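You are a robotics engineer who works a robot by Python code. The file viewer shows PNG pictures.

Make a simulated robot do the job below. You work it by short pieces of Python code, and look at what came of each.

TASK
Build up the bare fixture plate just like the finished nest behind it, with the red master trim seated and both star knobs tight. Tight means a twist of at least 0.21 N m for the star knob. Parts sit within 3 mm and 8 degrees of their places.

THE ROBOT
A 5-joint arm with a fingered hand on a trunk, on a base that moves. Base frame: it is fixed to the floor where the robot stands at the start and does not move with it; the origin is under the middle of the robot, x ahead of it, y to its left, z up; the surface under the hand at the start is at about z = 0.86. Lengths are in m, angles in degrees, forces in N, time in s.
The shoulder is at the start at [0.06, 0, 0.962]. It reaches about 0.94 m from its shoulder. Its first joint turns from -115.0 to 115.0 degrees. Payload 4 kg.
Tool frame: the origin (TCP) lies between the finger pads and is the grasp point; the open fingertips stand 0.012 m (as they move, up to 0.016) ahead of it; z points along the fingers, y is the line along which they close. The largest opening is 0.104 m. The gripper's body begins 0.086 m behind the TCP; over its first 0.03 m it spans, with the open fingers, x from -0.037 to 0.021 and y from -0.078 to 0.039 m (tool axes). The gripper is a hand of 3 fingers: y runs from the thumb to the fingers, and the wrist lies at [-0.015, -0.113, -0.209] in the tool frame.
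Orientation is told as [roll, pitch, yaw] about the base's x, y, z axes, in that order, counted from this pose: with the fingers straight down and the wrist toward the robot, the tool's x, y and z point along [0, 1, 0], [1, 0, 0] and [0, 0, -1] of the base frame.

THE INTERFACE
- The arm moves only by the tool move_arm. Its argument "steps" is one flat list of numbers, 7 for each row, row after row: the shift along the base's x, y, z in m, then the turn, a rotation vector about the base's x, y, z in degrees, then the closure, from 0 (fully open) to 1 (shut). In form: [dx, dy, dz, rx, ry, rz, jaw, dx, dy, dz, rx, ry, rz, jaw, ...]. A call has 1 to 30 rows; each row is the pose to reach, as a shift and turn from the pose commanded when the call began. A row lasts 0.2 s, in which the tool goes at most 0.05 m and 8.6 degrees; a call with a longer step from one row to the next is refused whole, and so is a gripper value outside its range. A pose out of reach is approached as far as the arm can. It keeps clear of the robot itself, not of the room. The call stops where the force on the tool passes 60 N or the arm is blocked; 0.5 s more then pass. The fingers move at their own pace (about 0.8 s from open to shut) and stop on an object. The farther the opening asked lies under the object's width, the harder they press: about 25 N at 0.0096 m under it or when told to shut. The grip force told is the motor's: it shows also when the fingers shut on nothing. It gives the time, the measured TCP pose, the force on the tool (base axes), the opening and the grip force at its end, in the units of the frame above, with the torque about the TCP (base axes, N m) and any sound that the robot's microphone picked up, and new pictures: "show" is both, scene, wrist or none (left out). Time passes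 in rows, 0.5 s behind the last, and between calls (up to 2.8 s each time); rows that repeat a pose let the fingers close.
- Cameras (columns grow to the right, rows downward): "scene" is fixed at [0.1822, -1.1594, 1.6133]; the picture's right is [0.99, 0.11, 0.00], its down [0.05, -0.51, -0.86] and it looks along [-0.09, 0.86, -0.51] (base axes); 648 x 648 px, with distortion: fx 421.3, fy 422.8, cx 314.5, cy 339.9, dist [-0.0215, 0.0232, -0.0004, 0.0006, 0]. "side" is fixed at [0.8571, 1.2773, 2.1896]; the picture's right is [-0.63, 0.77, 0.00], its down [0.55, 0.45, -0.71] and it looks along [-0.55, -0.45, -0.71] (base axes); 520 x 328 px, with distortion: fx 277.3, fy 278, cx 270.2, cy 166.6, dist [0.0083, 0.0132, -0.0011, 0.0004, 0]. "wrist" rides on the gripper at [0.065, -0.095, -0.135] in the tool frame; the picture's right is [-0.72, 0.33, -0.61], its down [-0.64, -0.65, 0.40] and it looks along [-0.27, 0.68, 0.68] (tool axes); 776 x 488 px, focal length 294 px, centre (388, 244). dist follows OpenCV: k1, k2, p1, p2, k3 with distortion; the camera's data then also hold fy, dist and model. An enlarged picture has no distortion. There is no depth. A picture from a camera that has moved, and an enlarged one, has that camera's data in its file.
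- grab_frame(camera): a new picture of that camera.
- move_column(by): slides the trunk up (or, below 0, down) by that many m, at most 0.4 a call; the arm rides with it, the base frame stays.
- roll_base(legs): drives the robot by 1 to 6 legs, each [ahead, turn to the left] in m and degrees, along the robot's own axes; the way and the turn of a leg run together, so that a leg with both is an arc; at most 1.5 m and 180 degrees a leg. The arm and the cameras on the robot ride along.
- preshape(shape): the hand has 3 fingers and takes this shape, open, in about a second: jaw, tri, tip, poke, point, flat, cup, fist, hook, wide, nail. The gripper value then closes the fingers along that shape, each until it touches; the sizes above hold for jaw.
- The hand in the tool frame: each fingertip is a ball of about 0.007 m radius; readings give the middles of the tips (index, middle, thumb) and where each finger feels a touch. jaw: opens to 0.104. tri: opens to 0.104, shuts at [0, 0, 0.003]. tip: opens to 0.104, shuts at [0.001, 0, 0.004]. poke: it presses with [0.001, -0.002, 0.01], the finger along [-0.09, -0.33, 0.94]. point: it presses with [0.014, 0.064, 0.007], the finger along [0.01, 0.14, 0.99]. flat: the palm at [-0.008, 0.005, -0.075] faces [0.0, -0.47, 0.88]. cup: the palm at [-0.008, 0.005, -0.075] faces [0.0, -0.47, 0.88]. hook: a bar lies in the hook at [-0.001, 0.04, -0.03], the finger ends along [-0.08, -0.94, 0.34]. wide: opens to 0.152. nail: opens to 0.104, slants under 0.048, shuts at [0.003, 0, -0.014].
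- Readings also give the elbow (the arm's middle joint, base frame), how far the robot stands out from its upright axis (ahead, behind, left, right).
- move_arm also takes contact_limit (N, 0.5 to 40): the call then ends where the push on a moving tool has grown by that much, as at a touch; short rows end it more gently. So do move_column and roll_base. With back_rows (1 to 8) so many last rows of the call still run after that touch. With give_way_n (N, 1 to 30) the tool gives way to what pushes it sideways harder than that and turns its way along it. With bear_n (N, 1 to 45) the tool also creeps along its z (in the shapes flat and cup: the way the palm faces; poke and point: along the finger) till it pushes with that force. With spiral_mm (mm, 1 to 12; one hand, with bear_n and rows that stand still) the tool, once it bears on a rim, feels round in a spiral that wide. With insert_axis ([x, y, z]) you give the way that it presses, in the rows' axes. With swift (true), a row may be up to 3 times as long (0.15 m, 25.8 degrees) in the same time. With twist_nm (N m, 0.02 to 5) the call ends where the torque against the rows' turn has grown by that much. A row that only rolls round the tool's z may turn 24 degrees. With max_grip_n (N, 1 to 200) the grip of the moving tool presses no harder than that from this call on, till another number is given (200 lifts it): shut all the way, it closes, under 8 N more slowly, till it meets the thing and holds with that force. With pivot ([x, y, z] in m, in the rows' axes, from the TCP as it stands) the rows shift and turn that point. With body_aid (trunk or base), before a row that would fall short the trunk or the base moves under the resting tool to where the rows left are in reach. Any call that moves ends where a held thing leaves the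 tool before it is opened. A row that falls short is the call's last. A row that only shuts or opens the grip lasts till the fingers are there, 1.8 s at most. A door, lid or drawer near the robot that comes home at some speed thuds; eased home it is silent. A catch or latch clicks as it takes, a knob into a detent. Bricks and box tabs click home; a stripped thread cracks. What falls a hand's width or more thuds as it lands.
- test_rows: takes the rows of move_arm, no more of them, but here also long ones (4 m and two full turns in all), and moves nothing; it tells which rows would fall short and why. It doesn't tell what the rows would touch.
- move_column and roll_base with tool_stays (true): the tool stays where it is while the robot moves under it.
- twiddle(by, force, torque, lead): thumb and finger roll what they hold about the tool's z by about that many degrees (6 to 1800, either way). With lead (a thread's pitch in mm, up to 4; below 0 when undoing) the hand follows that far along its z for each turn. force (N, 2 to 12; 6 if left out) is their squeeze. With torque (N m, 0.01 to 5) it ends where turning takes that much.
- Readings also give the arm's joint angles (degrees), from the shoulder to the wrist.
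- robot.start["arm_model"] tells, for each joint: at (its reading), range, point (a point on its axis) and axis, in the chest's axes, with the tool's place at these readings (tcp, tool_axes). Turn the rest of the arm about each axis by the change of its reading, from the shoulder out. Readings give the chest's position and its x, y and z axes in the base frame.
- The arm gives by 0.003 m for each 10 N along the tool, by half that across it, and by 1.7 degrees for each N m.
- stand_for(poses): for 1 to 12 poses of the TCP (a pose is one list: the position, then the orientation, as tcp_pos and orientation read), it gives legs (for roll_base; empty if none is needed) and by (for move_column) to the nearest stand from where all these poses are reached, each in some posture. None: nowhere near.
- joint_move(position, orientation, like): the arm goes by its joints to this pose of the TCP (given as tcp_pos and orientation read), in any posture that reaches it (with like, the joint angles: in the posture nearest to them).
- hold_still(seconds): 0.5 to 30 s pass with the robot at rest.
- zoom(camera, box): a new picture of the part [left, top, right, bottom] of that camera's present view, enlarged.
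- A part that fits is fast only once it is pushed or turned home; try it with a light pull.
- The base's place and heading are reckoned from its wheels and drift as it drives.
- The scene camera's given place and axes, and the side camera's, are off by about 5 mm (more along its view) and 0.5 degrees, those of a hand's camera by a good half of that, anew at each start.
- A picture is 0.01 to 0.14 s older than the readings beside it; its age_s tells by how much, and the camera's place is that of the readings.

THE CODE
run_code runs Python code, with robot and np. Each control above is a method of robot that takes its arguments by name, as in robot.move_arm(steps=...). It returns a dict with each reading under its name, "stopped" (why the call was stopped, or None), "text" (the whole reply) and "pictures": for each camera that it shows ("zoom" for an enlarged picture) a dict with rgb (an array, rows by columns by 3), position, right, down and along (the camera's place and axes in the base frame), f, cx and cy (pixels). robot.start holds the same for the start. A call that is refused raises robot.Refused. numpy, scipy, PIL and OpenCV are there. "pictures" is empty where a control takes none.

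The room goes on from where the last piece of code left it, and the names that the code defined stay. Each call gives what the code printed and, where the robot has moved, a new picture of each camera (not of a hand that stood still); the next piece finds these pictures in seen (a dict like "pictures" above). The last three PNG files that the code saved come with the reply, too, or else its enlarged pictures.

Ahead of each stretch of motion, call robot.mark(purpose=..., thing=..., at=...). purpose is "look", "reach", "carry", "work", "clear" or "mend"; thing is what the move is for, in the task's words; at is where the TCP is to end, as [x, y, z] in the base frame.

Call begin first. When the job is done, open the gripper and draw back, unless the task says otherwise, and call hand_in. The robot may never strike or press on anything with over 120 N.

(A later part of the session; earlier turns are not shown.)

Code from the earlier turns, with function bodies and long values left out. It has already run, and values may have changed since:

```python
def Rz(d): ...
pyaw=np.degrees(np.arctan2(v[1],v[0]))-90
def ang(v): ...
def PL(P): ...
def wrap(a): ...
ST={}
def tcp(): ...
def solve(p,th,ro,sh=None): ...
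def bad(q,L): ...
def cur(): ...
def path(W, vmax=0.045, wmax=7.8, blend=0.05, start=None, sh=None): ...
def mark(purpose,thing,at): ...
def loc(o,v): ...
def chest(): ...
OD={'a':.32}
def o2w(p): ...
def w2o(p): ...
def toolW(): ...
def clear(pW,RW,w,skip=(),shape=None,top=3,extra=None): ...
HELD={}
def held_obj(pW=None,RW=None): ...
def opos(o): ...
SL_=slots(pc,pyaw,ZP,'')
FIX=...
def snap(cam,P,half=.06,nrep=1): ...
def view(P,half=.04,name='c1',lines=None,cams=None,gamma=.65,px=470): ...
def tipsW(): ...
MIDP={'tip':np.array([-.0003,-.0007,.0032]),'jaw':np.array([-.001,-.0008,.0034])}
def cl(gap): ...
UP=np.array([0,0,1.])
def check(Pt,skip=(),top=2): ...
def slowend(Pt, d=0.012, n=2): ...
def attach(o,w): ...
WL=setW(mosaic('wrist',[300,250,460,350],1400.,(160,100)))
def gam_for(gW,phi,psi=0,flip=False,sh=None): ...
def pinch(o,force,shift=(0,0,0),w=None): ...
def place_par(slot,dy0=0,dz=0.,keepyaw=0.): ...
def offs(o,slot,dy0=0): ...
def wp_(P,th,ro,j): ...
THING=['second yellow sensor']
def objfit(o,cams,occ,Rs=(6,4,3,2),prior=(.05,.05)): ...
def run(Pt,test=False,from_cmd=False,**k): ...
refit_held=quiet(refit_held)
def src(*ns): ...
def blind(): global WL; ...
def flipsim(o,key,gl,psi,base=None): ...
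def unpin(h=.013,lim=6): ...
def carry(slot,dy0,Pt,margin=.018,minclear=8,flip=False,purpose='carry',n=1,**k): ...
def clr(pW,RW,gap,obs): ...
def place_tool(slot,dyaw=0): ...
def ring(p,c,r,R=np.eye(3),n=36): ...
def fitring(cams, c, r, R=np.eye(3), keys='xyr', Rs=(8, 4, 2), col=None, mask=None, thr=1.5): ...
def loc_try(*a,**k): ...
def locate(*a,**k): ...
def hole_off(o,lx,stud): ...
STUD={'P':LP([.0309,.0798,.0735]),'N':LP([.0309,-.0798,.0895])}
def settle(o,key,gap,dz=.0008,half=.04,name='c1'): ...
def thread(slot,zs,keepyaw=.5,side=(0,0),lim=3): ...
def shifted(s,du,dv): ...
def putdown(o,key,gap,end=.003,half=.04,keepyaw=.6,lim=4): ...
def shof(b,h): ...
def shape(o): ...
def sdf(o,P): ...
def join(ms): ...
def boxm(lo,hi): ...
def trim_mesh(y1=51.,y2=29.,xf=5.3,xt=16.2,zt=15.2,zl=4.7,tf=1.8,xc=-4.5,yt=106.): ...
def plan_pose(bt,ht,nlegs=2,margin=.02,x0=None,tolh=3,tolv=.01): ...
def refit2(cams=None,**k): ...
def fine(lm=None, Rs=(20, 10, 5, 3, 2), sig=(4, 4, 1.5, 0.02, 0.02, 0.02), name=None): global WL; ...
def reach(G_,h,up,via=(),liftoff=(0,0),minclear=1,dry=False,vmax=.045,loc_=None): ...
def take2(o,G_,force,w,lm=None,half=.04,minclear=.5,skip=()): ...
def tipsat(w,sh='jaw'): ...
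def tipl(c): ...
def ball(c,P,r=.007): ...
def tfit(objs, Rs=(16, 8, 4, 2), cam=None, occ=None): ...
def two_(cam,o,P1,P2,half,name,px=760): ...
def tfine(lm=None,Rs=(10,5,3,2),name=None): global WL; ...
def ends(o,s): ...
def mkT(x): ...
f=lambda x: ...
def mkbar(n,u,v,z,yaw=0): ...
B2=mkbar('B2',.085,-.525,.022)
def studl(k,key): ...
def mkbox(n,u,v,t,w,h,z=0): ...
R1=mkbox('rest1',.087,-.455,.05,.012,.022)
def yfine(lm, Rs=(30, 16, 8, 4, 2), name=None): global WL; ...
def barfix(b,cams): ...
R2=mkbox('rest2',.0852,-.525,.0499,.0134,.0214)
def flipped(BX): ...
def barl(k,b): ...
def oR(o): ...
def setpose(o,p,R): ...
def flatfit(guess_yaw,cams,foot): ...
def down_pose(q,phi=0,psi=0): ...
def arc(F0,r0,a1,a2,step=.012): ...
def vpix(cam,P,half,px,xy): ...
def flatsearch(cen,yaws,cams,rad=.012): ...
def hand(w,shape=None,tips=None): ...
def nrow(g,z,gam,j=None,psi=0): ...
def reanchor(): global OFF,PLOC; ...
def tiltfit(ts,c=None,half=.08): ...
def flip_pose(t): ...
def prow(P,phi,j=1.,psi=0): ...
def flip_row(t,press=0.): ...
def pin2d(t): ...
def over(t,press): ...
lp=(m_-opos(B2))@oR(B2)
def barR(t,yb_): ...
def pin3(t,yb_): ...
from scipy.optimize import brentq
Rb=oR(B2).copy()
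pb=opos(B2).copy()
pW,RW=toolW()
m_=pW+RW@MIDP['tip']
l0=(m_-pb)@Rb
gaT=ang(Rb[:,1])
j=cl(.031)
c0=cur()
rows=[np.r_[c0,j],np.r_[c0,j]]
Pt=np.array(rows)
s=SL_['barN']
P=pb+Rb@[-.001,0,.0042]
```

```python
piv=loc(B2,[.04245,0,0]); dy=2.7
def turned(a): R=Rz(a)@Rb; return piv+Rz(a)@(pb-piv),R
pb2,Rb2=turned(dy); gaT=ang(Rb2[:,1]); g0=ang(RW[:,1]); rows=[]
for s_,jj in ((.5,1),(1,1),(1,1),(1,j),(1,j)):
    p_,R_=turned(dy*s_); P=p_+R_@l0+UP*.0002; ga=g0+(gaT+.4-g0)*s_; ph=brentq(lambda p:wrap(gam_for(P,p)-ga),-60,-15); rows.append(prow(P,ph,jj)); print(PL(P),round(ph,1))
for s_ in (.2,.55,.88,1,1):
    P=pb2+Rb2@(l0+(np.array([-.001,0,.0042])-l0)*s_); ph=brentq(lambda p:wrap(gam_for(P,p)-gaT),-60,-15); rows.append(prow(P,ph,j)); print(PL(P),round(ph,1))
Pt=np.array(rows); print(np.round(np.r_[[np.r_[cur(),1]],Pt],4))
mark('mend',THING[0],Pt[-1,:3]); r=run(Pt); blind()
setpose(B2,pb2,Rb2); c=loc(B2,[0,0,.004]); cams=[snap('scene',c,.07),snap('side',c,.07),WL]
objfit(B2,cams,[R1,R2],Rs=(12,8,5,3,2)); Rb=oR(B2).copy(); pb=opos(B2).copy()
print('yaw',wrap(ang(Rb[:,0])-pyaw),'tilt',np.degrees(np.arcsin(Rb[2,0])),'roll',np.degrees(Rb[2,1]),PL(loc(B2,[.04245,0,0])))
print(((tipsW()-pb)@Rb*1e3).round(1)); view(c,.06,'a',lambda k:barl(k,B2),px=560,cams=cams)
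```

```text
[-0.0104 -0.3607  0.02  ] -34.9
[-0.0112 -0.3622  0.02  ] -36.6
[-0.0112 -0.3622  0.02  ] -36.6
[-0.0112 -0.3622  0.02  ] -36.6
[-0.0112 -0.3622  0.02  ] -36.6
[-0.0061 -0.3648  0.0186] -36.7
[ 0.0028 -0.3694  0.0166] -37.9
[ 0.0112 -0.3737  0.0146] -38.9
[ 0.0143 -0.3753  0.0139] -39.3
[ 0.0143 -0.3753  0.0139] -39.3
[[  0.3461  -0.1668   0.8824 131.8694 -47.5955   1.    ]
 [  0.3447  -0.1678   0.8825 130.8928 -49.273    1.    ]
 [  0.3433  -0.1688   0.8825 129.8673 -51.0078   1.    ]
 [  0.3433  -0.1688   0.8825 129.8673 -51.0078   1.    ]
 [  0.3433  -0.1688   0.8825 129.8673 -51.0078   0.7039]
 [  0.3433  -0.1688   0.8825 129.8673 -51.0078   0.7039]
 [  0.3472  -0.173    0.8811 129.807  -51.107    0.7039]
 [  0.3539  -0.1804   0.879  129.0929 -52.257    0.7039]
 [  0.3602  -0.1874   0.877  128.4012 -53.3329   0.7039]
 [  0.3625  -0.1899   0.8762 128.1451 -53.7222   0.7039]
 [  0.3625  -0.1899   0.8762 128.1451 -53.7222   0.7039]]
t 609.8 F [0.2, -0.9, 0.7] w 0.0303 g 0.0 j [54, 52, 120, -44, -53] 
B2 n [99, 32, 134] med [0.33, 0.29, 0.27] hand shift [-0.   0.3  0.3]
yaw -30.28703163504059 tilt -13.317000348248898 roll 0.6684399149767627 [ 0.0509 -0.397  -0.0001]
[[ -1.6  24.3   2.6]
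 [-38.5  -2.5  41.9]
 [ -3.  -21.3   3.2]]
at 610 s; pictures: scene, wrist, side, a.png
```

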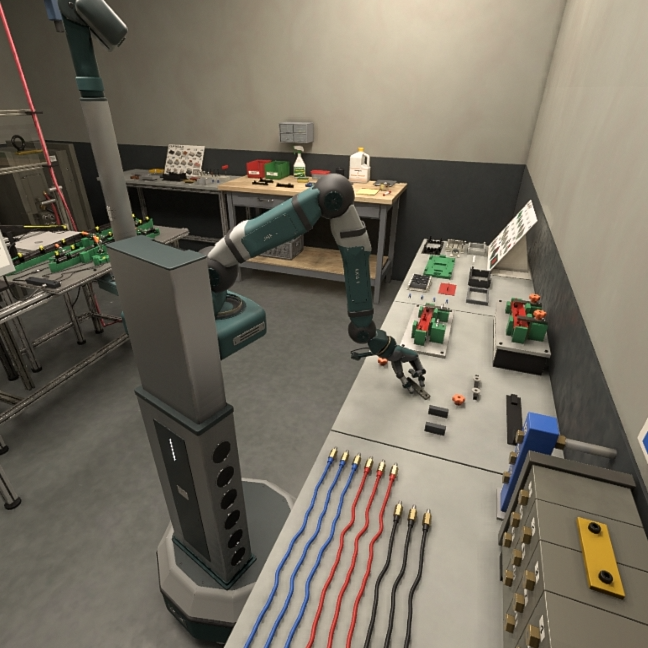

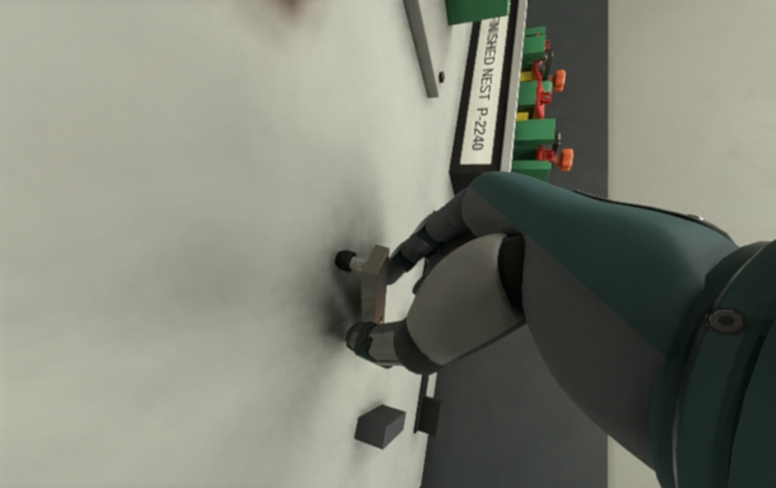

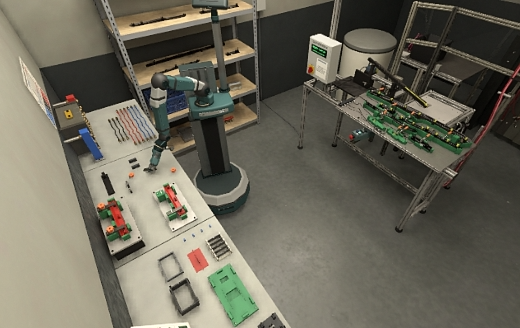

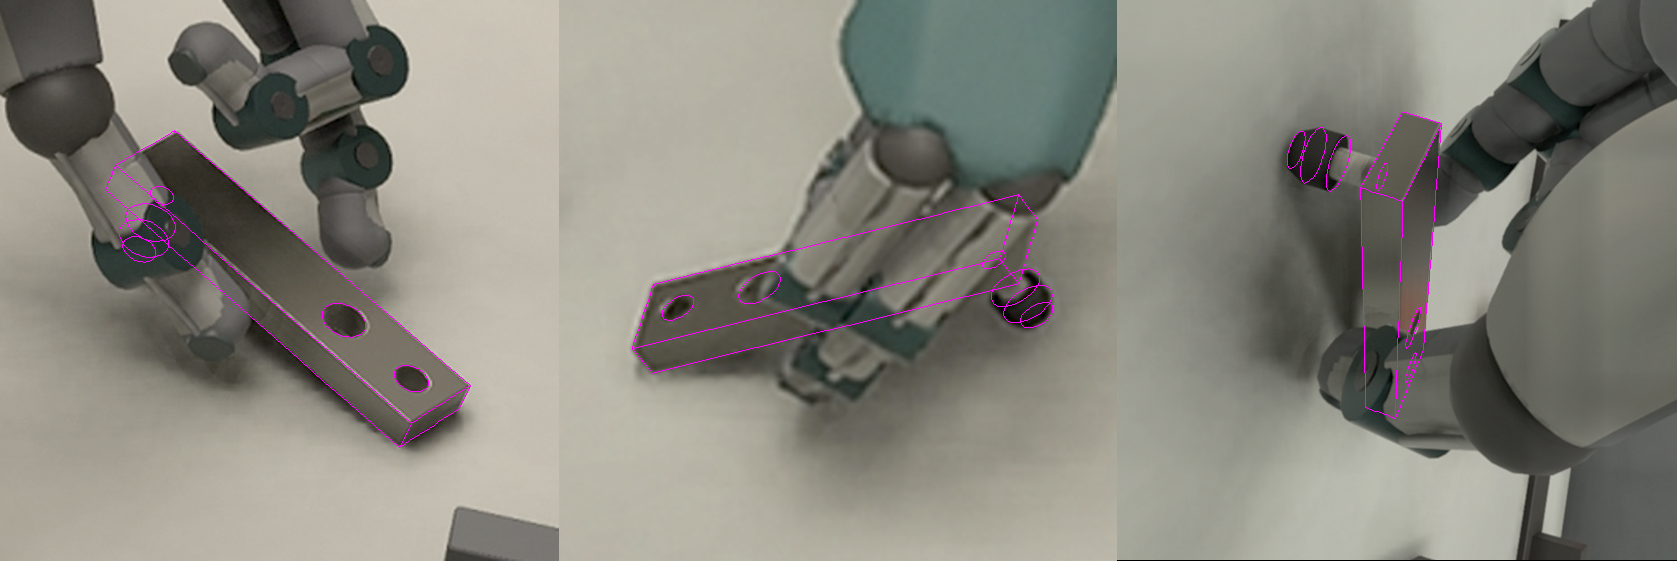

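```python
pW,RW=toolW(); m_=pW+RW@MIDP['tip']; l1=(m_-pb)@Rb; print(l1*1e3, wrap(ang(RW[:,1])-ang(Rb[:,1])))
sh=Rz(-OD['a'])@Rb@(np.array([-.001,0,.0045])-l1); print(sh*1e3)
mark('mend',THING[0],tcp()[0]+sh); r=pinch(B2,12,sh,w=.0196); blind()
cams=[snap('scene',c,.07),snap('side',c,.07),WL]; objfit(B2,cams,[R1,R2],Rs=(8,5,3,2)); attach(B2,.0196); Rb=oR(B2).copy(); pb=opos(B2).copy()
print('yaw',wrap(ang(Rb[:,0])-pyaw),'tilt',np.degrees(np.arcsin(Rb[2,0])),'roll',np.degrees(Rb[2,1]),PL(loc(B2,[.04245,0,0])))
print(((tipsW()-pb)@Rb*1e3).round(1)); view(c,.06,'a',lambda k:barl(k,B2),px=560,cams=cams)
```

```text
[-2.649   0.7809  4.1531] 0.06471335816195278
[ 0.4562 -1.7996 -0.0514]
t 611.7 F [-0.2, -0.4, 0.8] w 0.0151 g 11.7 j [54, 53, 120, -44, -54] 
    tips [[0.0002, 0.0128, 0.0037], [-0.0091, -0.003, -0.0539], [0.0005, -0.0168, 0.0032]]
B2 n [85, 34, 125] med [0.46, 0.4, 0.25] hand shift [-0.2 -0.2 -0.6]
yaw -31.00862720217299 tilt -13.4041672098411 roll -0.39578559627870413 [ 0.0501 -0.3974  0.0002]
[[ -0.5  13.5   2.8]
 [-40.4  -2.7  45.2]
 [ -0.8 -16.1   2.7]]
at 612 s; pictures: scene, wrist, side, a.png
```

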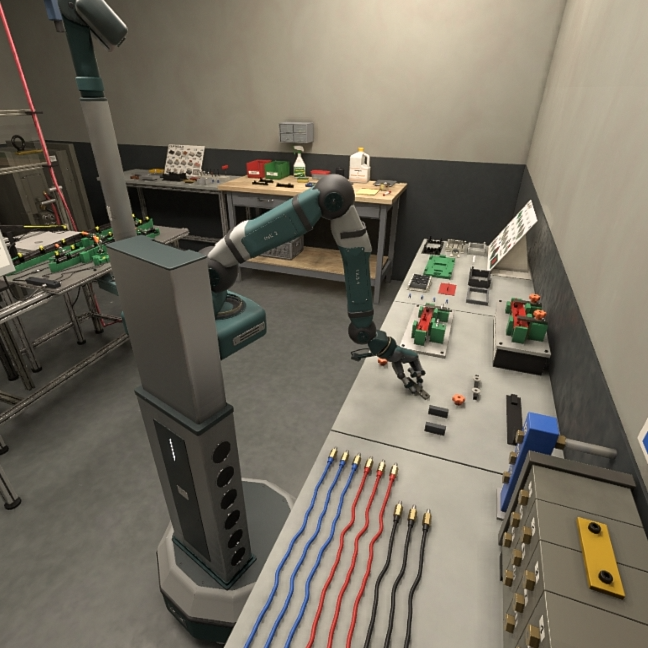

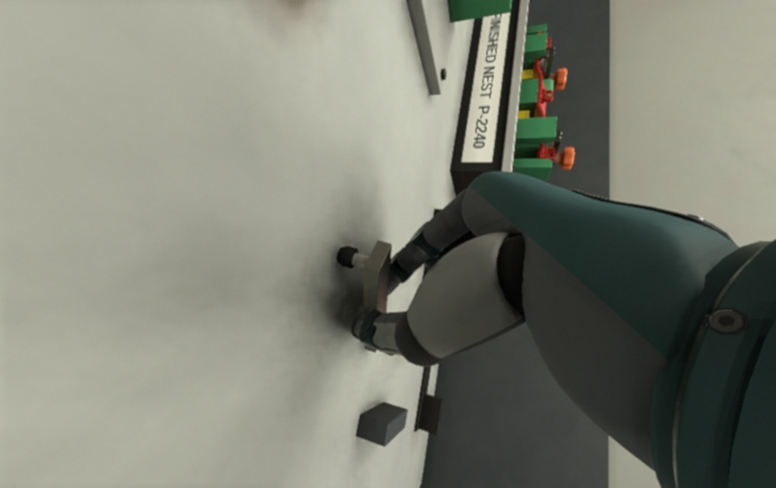

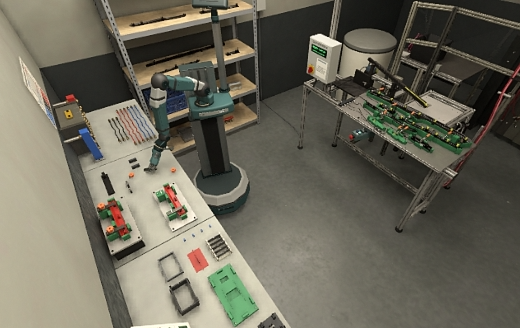

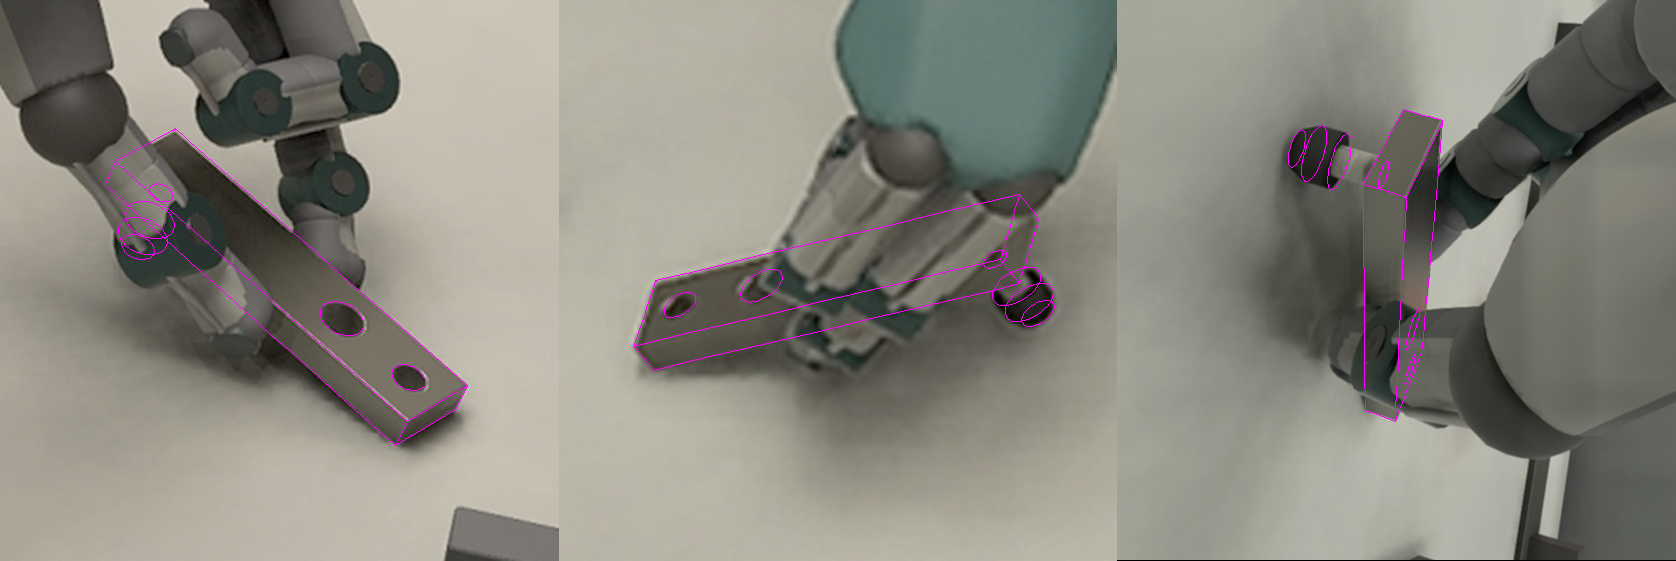

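```python
s=SL_['barN']; print(FIX.keys())
p,th,ro,d=place_par(s,0,.034); print(p,th,ro,d)
c0=cur(); print(c0)
W=[wp_(c0[:3]+UP*.10,c0[3]+(th-c0[3])*.15,c0[4]+(ro-c0[4])*.15,1),wp_(p+UP*.028+(c0[:3]-p)*[.12,.12,0],th,ro,1),wp_(p,th,ro,1)]
s0=np.r_[c0[:3]+UP*.004,c0[3:],1]; s1=np.r_[c0[:3]+UP*.014,c0[3:],1]
Pt=np.r_[[s0,s1],slowend(path(W,vmax=.03,blend=.04,start=s1))]; print(np.round(Pt,4)); check(Pt); run(Pt,test=True)
for dz in (.02,.01,.006,0):
    q=place_par(s,0,dz); print(dz,end=' '); check([wp_(*q[:3],1)],skip=())
    R=solve(*q[:3])[0]; print(clear(o2w(q[0]),Rz(OD['a'])@R,.0196,('B2',),top=4),clear(o2w(q[0]),Rz(OD['a'])@R,.03,('B2',),top=3))
```

```text
dict_keys(['table', 'wall', 'plate', 'riser', 'ntrim', 'nest', 'nknobs', 'manifold', 'mould', 'studP', 'studN', 'trim', 'bar1', 'bar2', 'wrail', 'K1', 'K2', 'other', 'nplate'])
[0.4654 0.0859 0.9649] 118.95090301655826 -65.03890523987613 -0.3698729960725813
[  0.3631  -0.1913   0.8761 128.3852 -53.5773]
[[  0.3631  -0.1913   0.8801 128.3852 -53.5773   1.    ]
 [  0.3631  -0.1913   0.8901 128.3852 -53.5773   1.    ]
 [  0.3631  -0.1913   0.9065 128.1153 -53.9052   1.    ]
 [  0.3631  -0.1913   0.9363 127.6244 -54.5016   1.    ]
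 [  0.3659  -0.1837   0.9644 126.9205 -55.3567   1.    ]
 [  0.3748  -0.1596   0.978  125.9319 -56.5577   1.    ]
 [  0.3851  -0.1317   0.9802 125.0103 -57.6774   1.    ]
 [  0.3954  -0.1038   0.9821 124.0925 -58.7925   1.    ]
 [  0.4057  -0.0758   0.9841 123.1746 -59.9075   1.    ]
 [  0.416   -0.0479   0.986  122.2568 -61.0226   1.    ]
 [  0.4263  -0.02     0.9879 121.3389 -62.1377   1.    ]
 [  0.4366   0.0079   0.9899 120.4211 -63.2528   1.    ]
 [  0.447    0.0358   0.9916 119.5097 -64.3601   1.    ]
 [  0.4568   0.0625   0.9839 118.9787 -65.0052   1.    ]
 [  0.4625   0.0778   0.9715 118.9605 -65.0273   1.    ]
 [  0.4644   0.0832   0.9671 118.9541 -65.035    1.    ]
 [  0.4654   0.0859   0.9649 118.9509 -65.0389   1.    ]]
clear: table/4 table/14 table/31 bar1/60 bar1/87 table/105 table/108 table/111 G7/103 G7/84 G7/68 G7/59 studN/46 studN/27 studN/16 studN/15 studN/15
17 every row is in reach
fingertips at the last pose, as now bent (base frame): [[0.473, 0.097, 0.963], [0.43, 0.096, 1.005], [0.462, 0.07, 0.963]]
0.02 clear: studN/12
[(11.9, 'studN', 0), (15.2, 'CH', 0), (18.0, 'G11', 0), (22.0, 'TR', 0)] [(15.2, 'CH', 0), (15.8, 'studN', 0), (17.2, 'G11', 0)]
0.01 clear: CH/5
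[(5.2, 'CH', 0), (8.6, 'G11', 0), (11.9, 'studN', 0), (13.2, 'TR', 0)] [(5.3, 'CH', 0), (7.2, 'G11', 0), (13.2, 'TR', 0)]
0.006 clear: CH/1
[(1.2, 'CH', 0), (5.1, 'G11', 0), (9.8, 'TR', 1), (11.9, 'studN', 0)] [(1.3, 'CH', 0), (3.2, 'G11', 0), (9.8, 'TR', 1)]
0 clear: CH/-5
[(-4.7, 'CH', 0), (0.5, 'G11', 1), (4.7, 'TR', 2), (10.7, 'SH', 1)] [(-4.3, 'CH', 0), (-2.7, 'G11', 0), (4.7, 'TR', 2)]
at 612 s; pictures: scene, wrist, side
```

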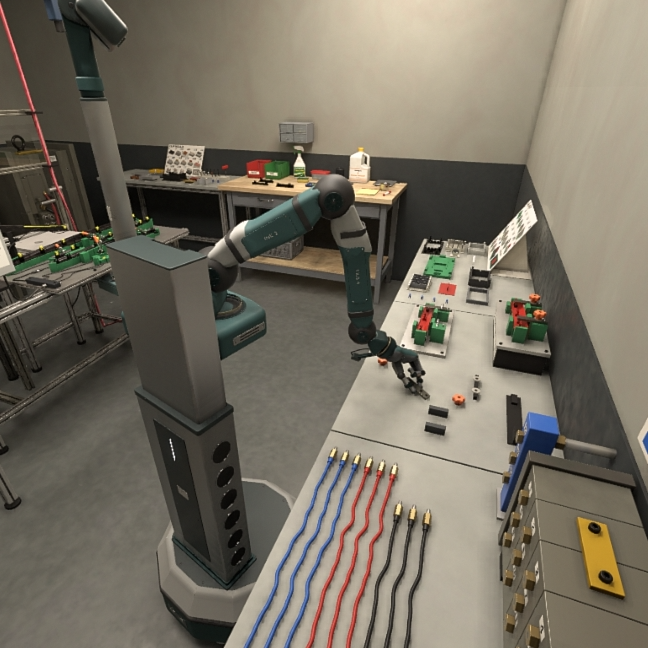

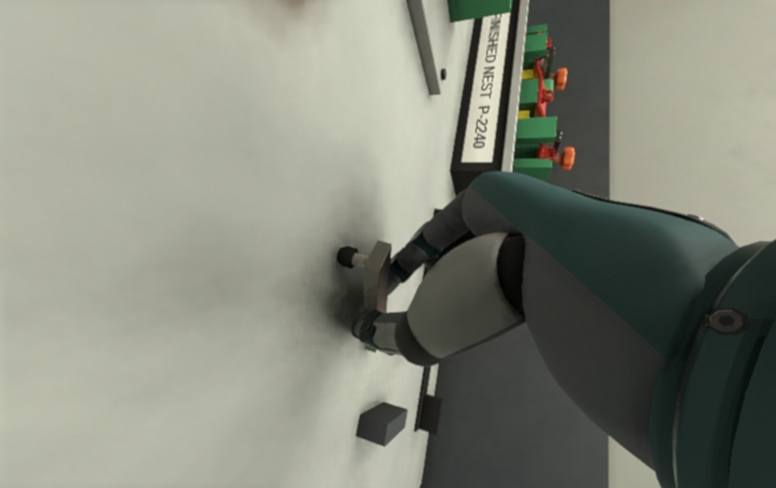

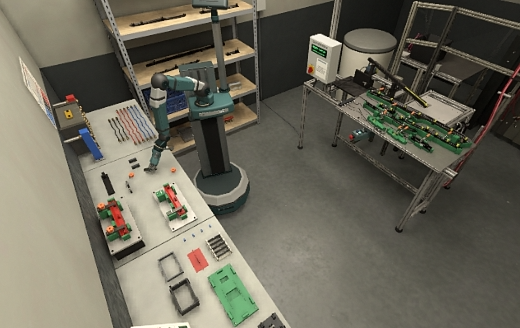

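```python
src('measure'); src('refit_held'); src('hole_off')
mark('carry',THING[0],place_par(s,0,.006)[0]); r=run(Pt); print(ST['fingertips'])
locate(False,Rs=(40,20,10,5,3,2)); c=opos(B2)
cams=[snap('scene',c,.06),snap('side',c,.06),WL]; view(c,.06,'a',lambda k:barl(k,B2)+studl(k,'N'),px=560,cams=cams)
```

```text
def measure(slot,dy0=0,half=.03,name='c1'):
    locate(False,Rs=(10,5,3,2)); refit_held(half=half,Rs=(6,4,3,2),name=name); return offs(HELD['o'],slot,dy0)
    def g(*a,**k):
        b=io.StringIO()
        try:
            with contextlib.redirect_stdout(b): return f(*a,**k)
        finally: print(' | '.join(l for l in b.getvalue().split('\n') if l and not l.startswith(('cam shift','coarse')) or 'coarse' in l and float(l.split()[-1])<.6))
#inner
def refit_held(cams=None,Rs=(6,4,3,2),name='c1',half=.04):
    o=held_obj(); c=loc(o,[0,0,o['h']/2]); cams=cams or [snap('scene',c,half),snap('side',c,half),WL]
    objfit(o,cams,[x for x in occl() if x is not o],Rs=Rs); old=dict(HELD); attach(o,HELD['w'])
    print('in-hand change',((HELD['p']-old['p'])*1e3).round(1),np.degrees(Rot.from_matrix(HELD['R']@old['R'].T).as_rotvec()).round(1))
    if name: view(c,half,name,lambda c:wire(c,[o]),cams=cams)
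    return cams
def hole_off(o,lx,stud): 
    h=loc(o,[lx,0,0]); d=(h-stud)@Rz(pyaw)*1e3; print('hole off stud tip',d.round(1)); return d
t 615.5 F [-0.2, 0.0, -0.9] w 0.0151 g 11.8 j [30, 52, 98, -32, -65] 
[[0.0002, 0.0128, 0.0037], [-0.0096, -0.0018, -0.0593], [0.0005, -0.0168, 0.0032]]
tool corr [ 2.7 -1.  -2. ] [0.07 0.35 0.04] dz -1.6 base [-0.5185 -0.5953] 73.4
at 616 s; pictures: scene, wrist, side, c0.png, a.png
```

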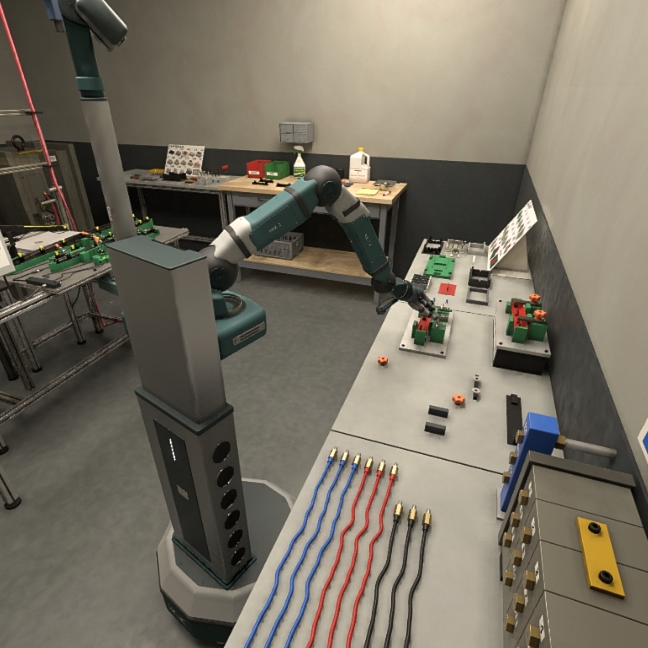

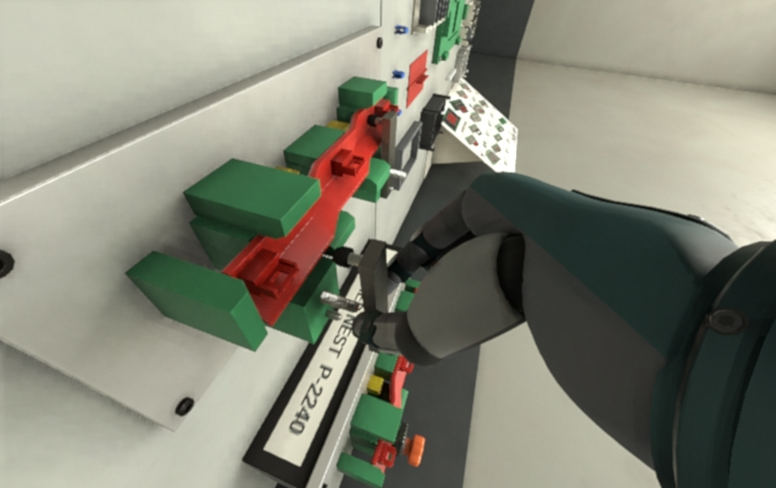

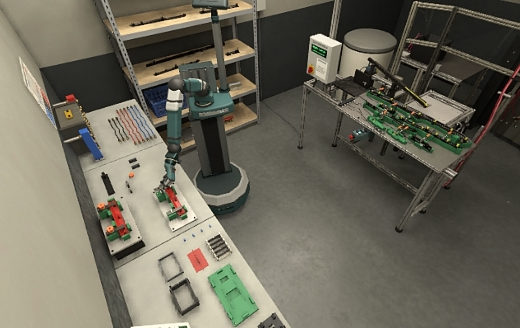

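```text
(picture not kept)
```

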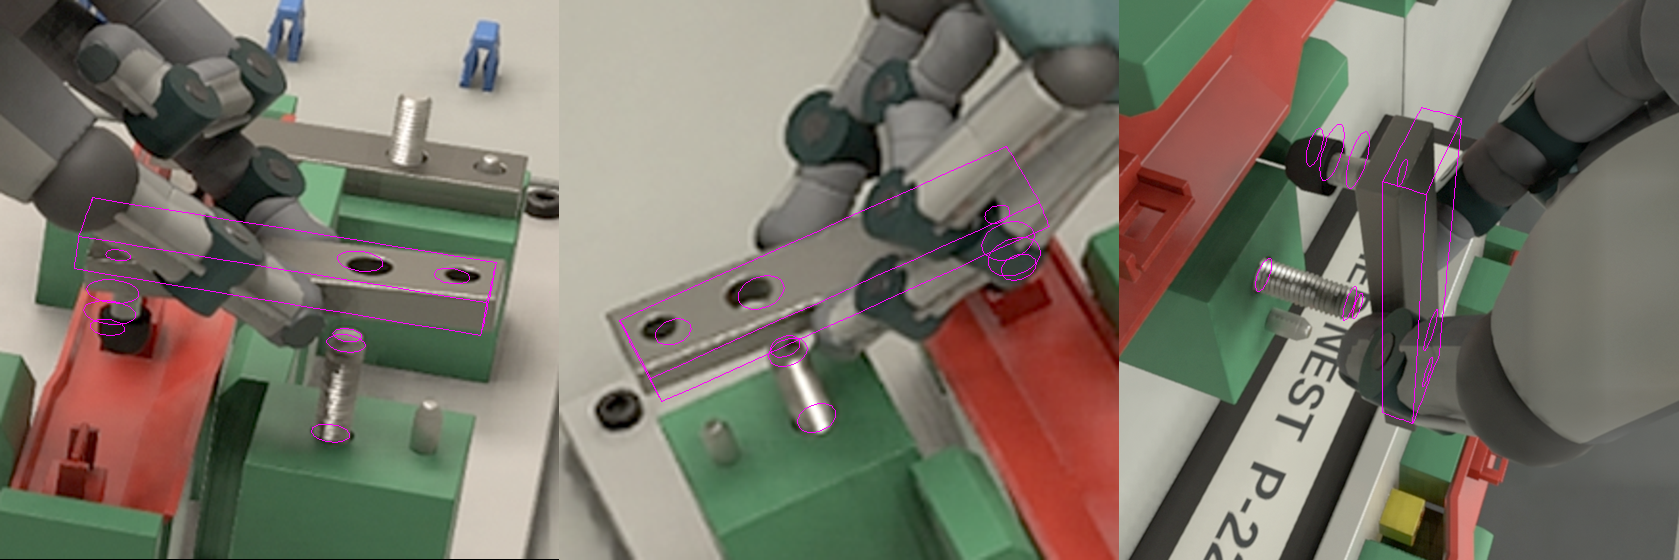

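```python
held_obj(); print(offs(B2,s))
cams=refit_held(Rs=(24,16,10,6,4,2),name=None,half=.06); barfix(B2,cams); print(offs(B2,s))
Rb=oR(B2); print('tilt',np.degrees(np.arcsin(Rb[2,0])),'roll',np.degrees(Rb[2,1])); print(((tipsW()-opos(B2))@Rb*1e3).round(1))
hole_off(B2,.0153,STUD['N'])
view(opos(B2),.06,'a',lambda k:barl(k,B2)+studl(k,'N'),px=560,cams=cams)
```

```text
off slot mm [ 2.7 -0.9 32. ] yaw -0.3 lean u,v [0.  0.1]
[ 2.7392 -0.894  32.0434]
B2 n [64, 58, 123] med [0.64, 0.43, 0.56] hand shift [0.2 0.  0.4] | in-hand change [-0.3 -0.2 -0.1] [ 1.1 -4.1 -0.3]
holes off [[-0.3  0.2  0. ]
 [-0.3  0.1  0.2]]
off slot mm [ 2.7 -1.1 32.6] yaw -1.0 lean u,v [-4.1  1. ]
[ 2.7064 -1.1198 32.6342]
tilt 4.106434394421522 roll -0.8795143725352135
[[ -0.2  13.7   2.8]
 [-40.5  -2.6  51.7]
 [ -0.3 -15.9   2.3]]
hole off stud tip [ 2.7 -1.4  9.7]
at 616 s; pictures: a.png
```

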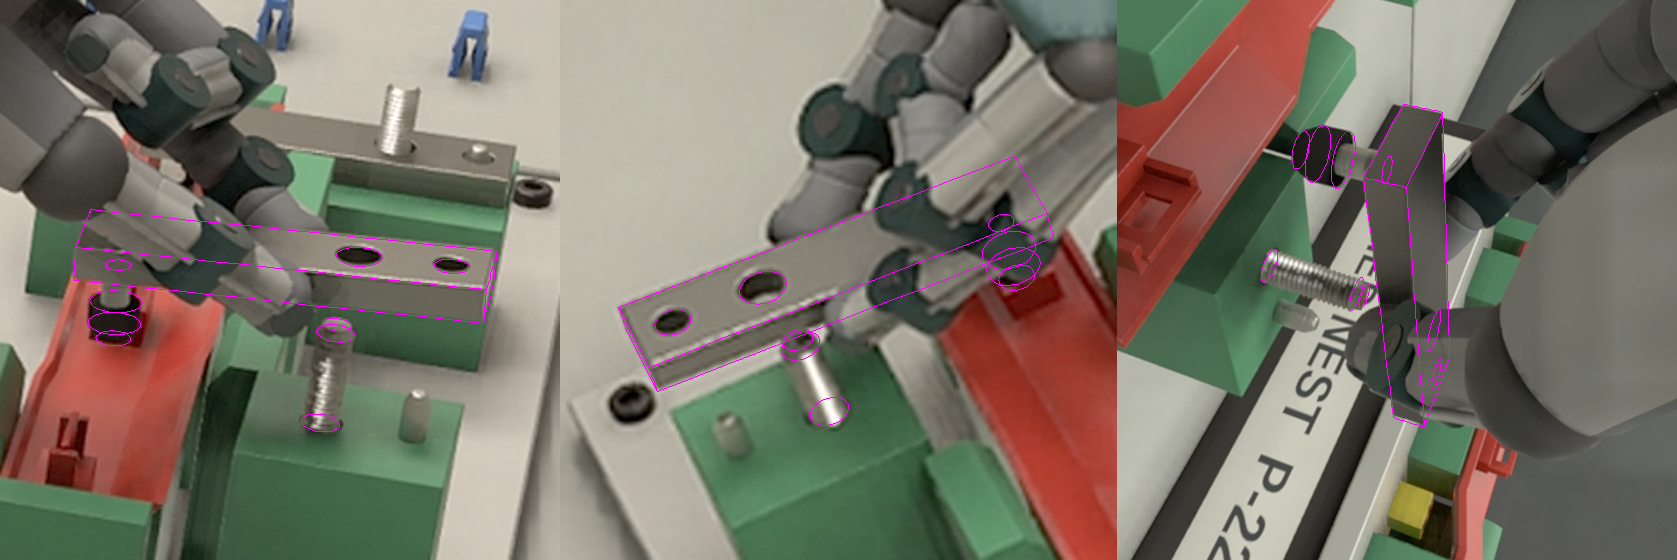

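```python
from scipy.optimize import least_squares
def hole_row(th,ro,lx,target,j=1.):
    # TCP so that the held thing's local point lx sits at target (W)
    p=cur()[:3]
    for _ in range(4):
        R=solve(p,th,ro)[0]; p=w2o(target)-R@(HELD['p']+HELD['R']@lx)
    Ro=Rz(OD['a'])@R@HELD['R']; return wp_(p,th,ro,j),Ro
def errs(Ro): return np.array([np.degrees(np.arcsin(Ro[2,0])),np.degrees(Ro[2,1]),wrap(ang(Ro[:,0])-pyaw)])
tg=STUD['N']-UP*.012; c0=cur(); lx=np.array([.0153,0,.0039])
print(errs(hole_row(c0[3],c0[4],lx,tg)[1]))
for wts in ((1,1,1),(1,1,2),(1,1,3),(1,.6,2)):
    x=least_squares(lambda x:errs(hole_row(*x,lx,tg)[1])*wts,c0[3:]).x; print(wts,x.round(2),errs(hole_row(*x,lx,tg)[1]).round(2))
```

```text
[ 4.1329 -0.9063 -0.7815]
(1, 1, 1) [121.3  -62.58] [ 0.99 -1.   -2.12]
(1, 1, 2) [121.41 -64.38] [ 2.01 -2.16 -1.09]
(1, 1, 3) [121.5  -65.24] [ 2.46 -2.73 -0.6 ]
(1, 0.6, 2) [123.05 -65.08] [ 1.26 -3.73 -0.65]
at 616 s; pictures: none, as the robot has not moved
```

```python
th,ro=121.41,-64.38; c0=cur(); lx0=np.array([.0153,0,0])
rows=[hole_row(c0[3]+(th-c0[3])*a,c0[4]+(ro-c0[4])*a,lx0,STUD['N']+UP*z+Rz(pyaw)@np.array([.0027,-.0014,0])*(1-a))[0] for a,z in ((.6,.007),(1,.004),(1,.0025))]
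Pt=np.array(rows); check(Pt); r=run(Pt); locate(False,Rs=(10,5,3,2)); cams=refit_held(Rs=(10,6,4,2),name=None,half=.06); barfix(B2,cams)
print(errs(oR(B2))); hole_off(B2,.0153,STUD['N']); view(STUD['N'],.035,'a',lambda k:barl(k,B2)+studl(k,'N'),px=560,cams=cams)
```

```text
clear: studN/13 studN/12 studN/12
t 616.3 F [0.2, 0.0, -1.4] w 0.0151 g 11.7 j [30, 53, 97, -29, -64] 
tool corr [-1.  -0.4  0.4] [0.25 0.21 0.01] dz -0.9 base [-0.5193 -0.5959] 73.41
B2 n [67, 58, 124] med [0.8, 0.37, 0.4] hand shift [0.1 0.1 0.6] | in-hand change [-0.4  0.1  0.4] [-0.2 -0.3  0.2]
holes off [[0.1 0.4 0.2]
 [0.1 0.4 0.2]]
[ 2.3936 -1.7422 -1.1472]
hole off stud tip [-0.  -0.3  3.6]
at 616 s; pictures: scene, wrist, side, c0.png, a.png
```

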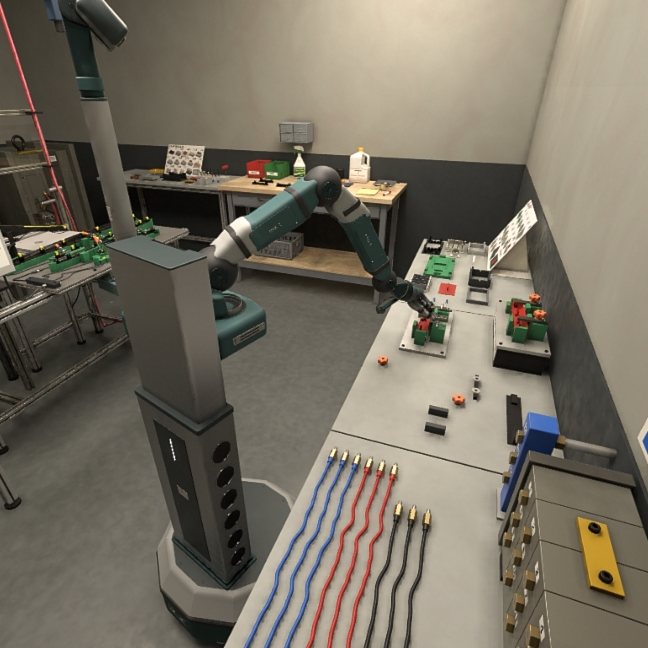

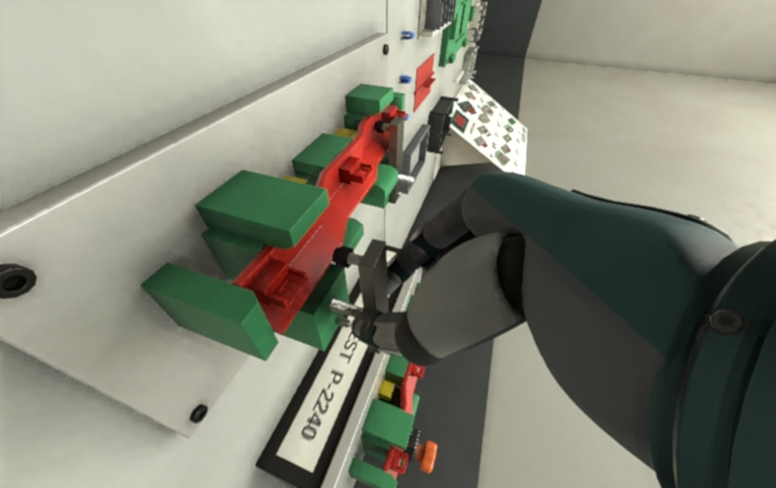

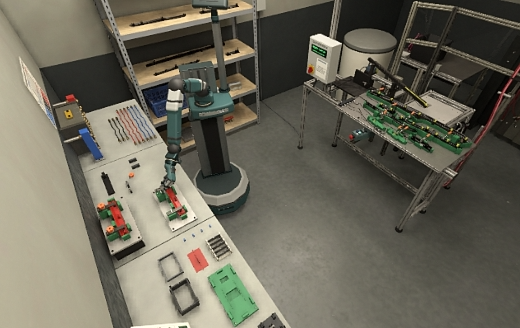

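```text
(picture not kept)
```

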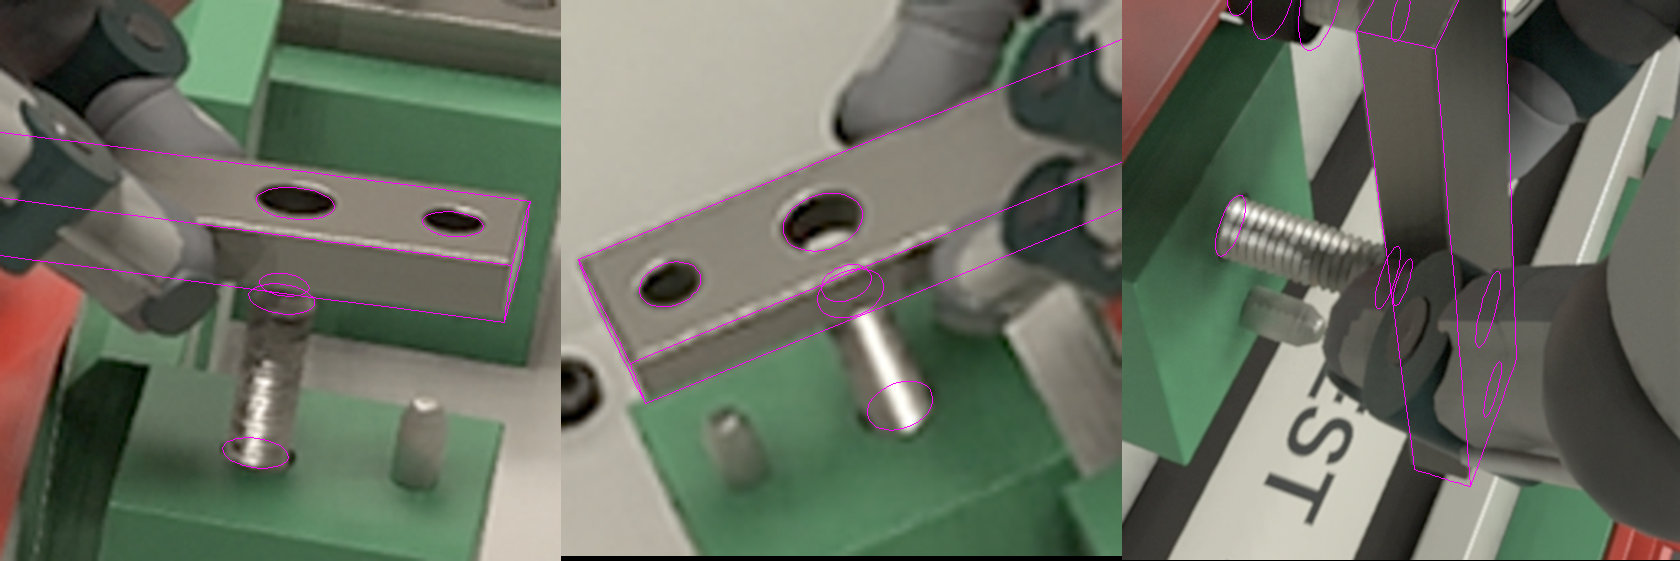

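```python
o_=Rz(pyaw)@np.array([.0002,.0003,0])
Pt=np.array([hole_row(th,ro,lx0,STUD['N']+UP*z+o_)[0] for z in (.001,-.002,-.005,-.008,-.011,-.0135,-.0155,-.0172)])
for w in Pt[-2:]:
    R=solve(w[:3],w[3],w[4])[0]; print(clear(o2w(w[:3]),Rz(OD['a'])@R,.0196,('B2',),top=3))
r=run(Pt,contact_limit=2); print(r['stopped'],r['wrist_force']); locate(False,Rs=(10,5,3,2)); cams=refit_held(Rs=(10,6,4,2),name=None,half=.06)
print(errs(oR(B2))); hole_off(B2,.0153,STUD['N']); offs(B2,s); view(opos(B2),.05,'a',lambda k:barl(k,B2)+studl(k,'N'),px=560,cams=cams)
```

```text
[(2.5, 'CH', 0), (5.8, 'G11', 0), (10.9, 'TR', 1)]
[(0.8, 'CH', 0), (4.3, 'G11', 0), (9.5, 'TR', 1)]
t 618.5 F [0.1, -1.1, 0.0] w 0.0151 g 12.2 j [30, 55, 96, -30, -64] STOP stopped in row 8: the force on the tool changed by as much as was aske
stopped in row 8: the force on the tool changed by as much as was asked; the commanded pose now lies on the row's line, as far along as the tool got [0.1, -1.1, 0.0]
tool corr [ 0.8  1.1 -0.2] [0.01 0.36 0.05] dz -0.5 base [-0.5177 -0.5951] 73.46
B2 n [66, 56, 123] med [0.48, 0.45, 0.39] hand shift [ 0.1 -0.   0.1] | in-hand change [ 0.7 -0.2 -0.4] [-0.2  0.1  0.6]
[ 2.4013 -0.9182 -1.474 ]
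hole off stud tip [  0.8   0.4 -13.7]
off slot mm [0.8 0.8 9.8] yaw -1.5 lean u,v [-2.4  1. ]
at 618 s; pictures: scene, wrist, side, c0.png, a.png
```

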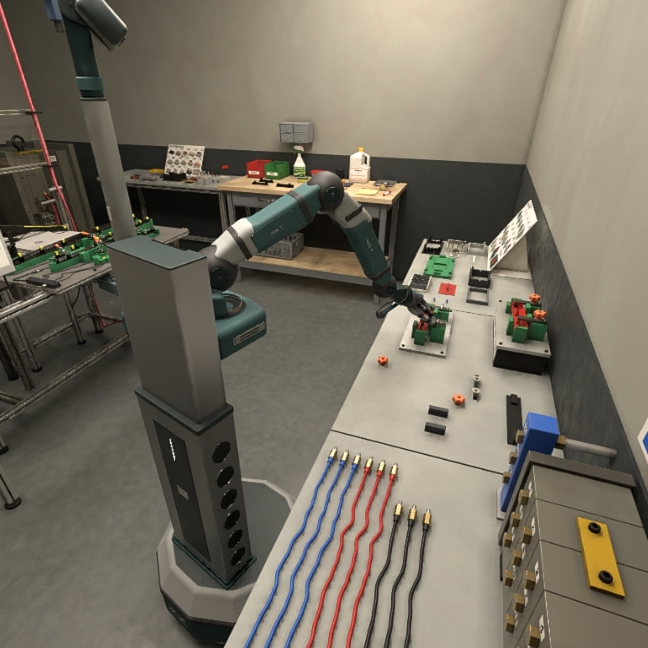

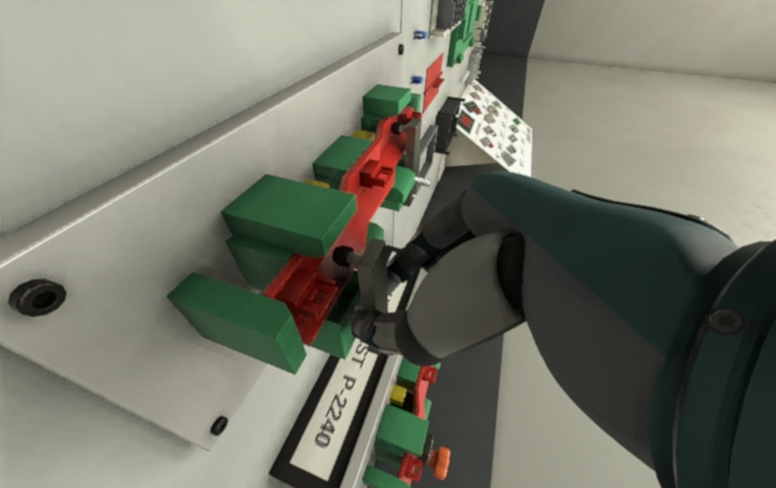

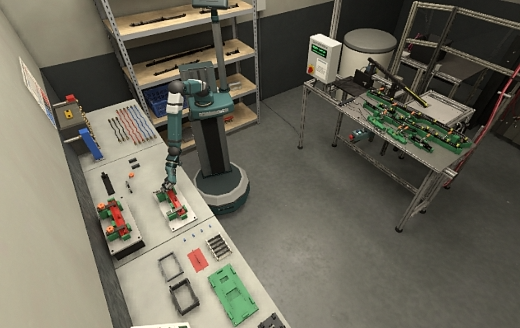

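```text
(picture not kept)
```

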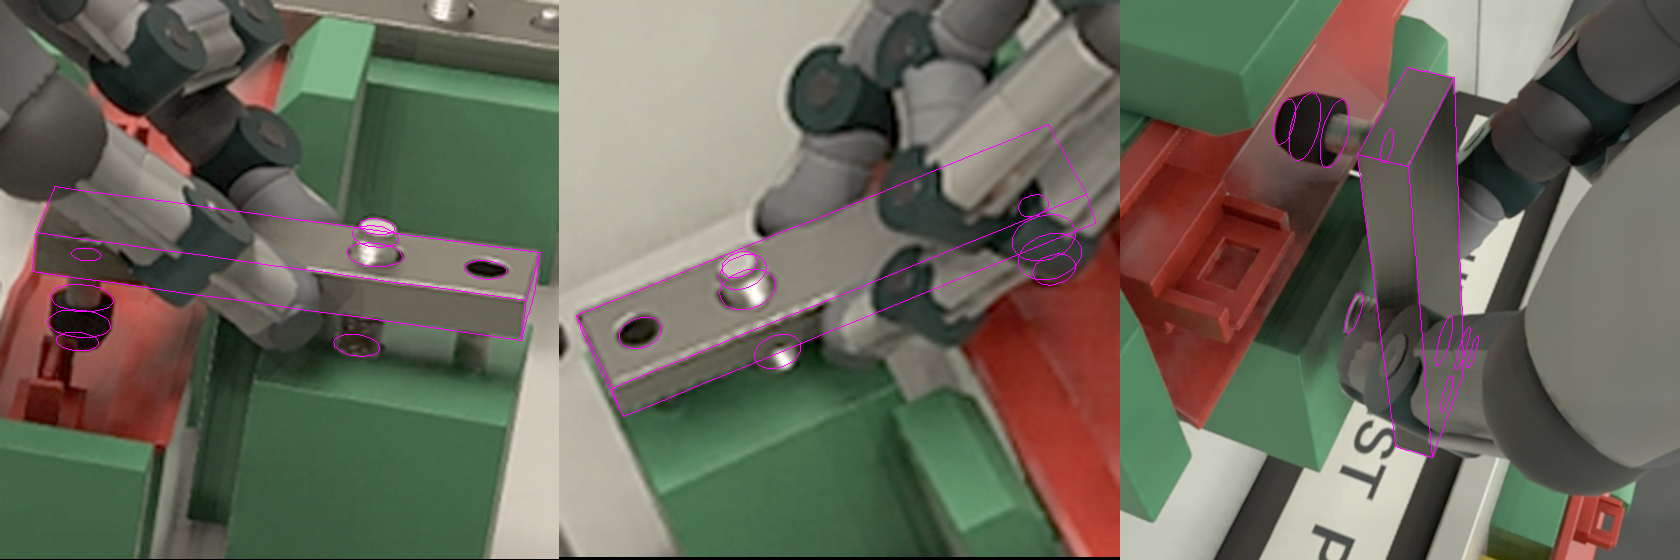

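```python
print(np.array(r['wrist_force'])@Rz(pyaw-OD['a']))
c0=cur(); th,ro=c0[3],c0[4]; print(th,ro)
o_=Rz(pyaw)@np.array([.0003,-.0002,0])
Pt=np.array([hole_row(th,ro,lx0,STUD['N']+UP*z+o_)[0] for z in (-.0138,-.0152,-.0166,-.018)]); print((Pt[:,:3]-c0[:3])@Rz(pyaw-OD['a'])*1e3)
for w in Pt[-2:]:
    R=solve(w[:3],w[3],w[4])[0]; print(clear(o2w(w[:3]),Rz(OD['a'])@R,.0196,('B2',),top=3))
r=run(Pt,contact_limit=2.5); print(r['stopped'],np.array(r['wrist_force'])@Rz(pyaw-OD['a'])); locate(False,Rs=(10,5,3,2)); cams=refit_held(Rs=(10,6,4,2),name=None,half=.06)
print(errs(oR(B2))); hole_off(B2,.0153,STUD['N']); offs(B2,s); view(opos(B2),.05,'a',lambda k:barl(k,B2)+studl(k,'N'),px=560,cams=cams)
```

```text
[ 0.4802 -0.9947  0.    ]
121.02030428352778 -64.20369880731268
[[-0.4649 -0.6402 -0.1435]
 [-0.4649 -0.6402 -1.5435]
 [-0.4649 -0.6402 -2.9435]
 [-0.4649 -0.6402 -4.3435]]
[(1.8, 'CH', 0), (5.3, 'G11', 0), (10.8, 'TR', 1)]
[(0.4, 'CH', 0), (4.1, 'G11', 0), (9.6, 'TR', 1)]
t 619.6 F [-0.4, 0.1, -0.5] w 0.0151 g 12.1 j [30, 56, 96, -31, -64] 
None [-0.4096 -0.047  -0.5   ]
tool corr [-0.6  0.2 -0.8] [-0.04  0.3   0.05] dz -1.3 base [-0.5177 -0.5953] 73.52
B2 n [64, 55, 121] med [0.49, 0.33, 0.37] hand shift [-0.   0.2  0.2] | in-hand change [-0.2 -0.2  0.1] [ 0.6 -2.3 -0.5]
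[ 4.6795 -1.5662 -1.4721]
hole off stud tip [  0.1   0.3 -18.2]
off slot mm [0.1 0.7 4.6] yaw -1.5 lean u,v [-4.6  1.7]
at 620 s; pictures: scene, wrist, side, c0.png, a.png
```

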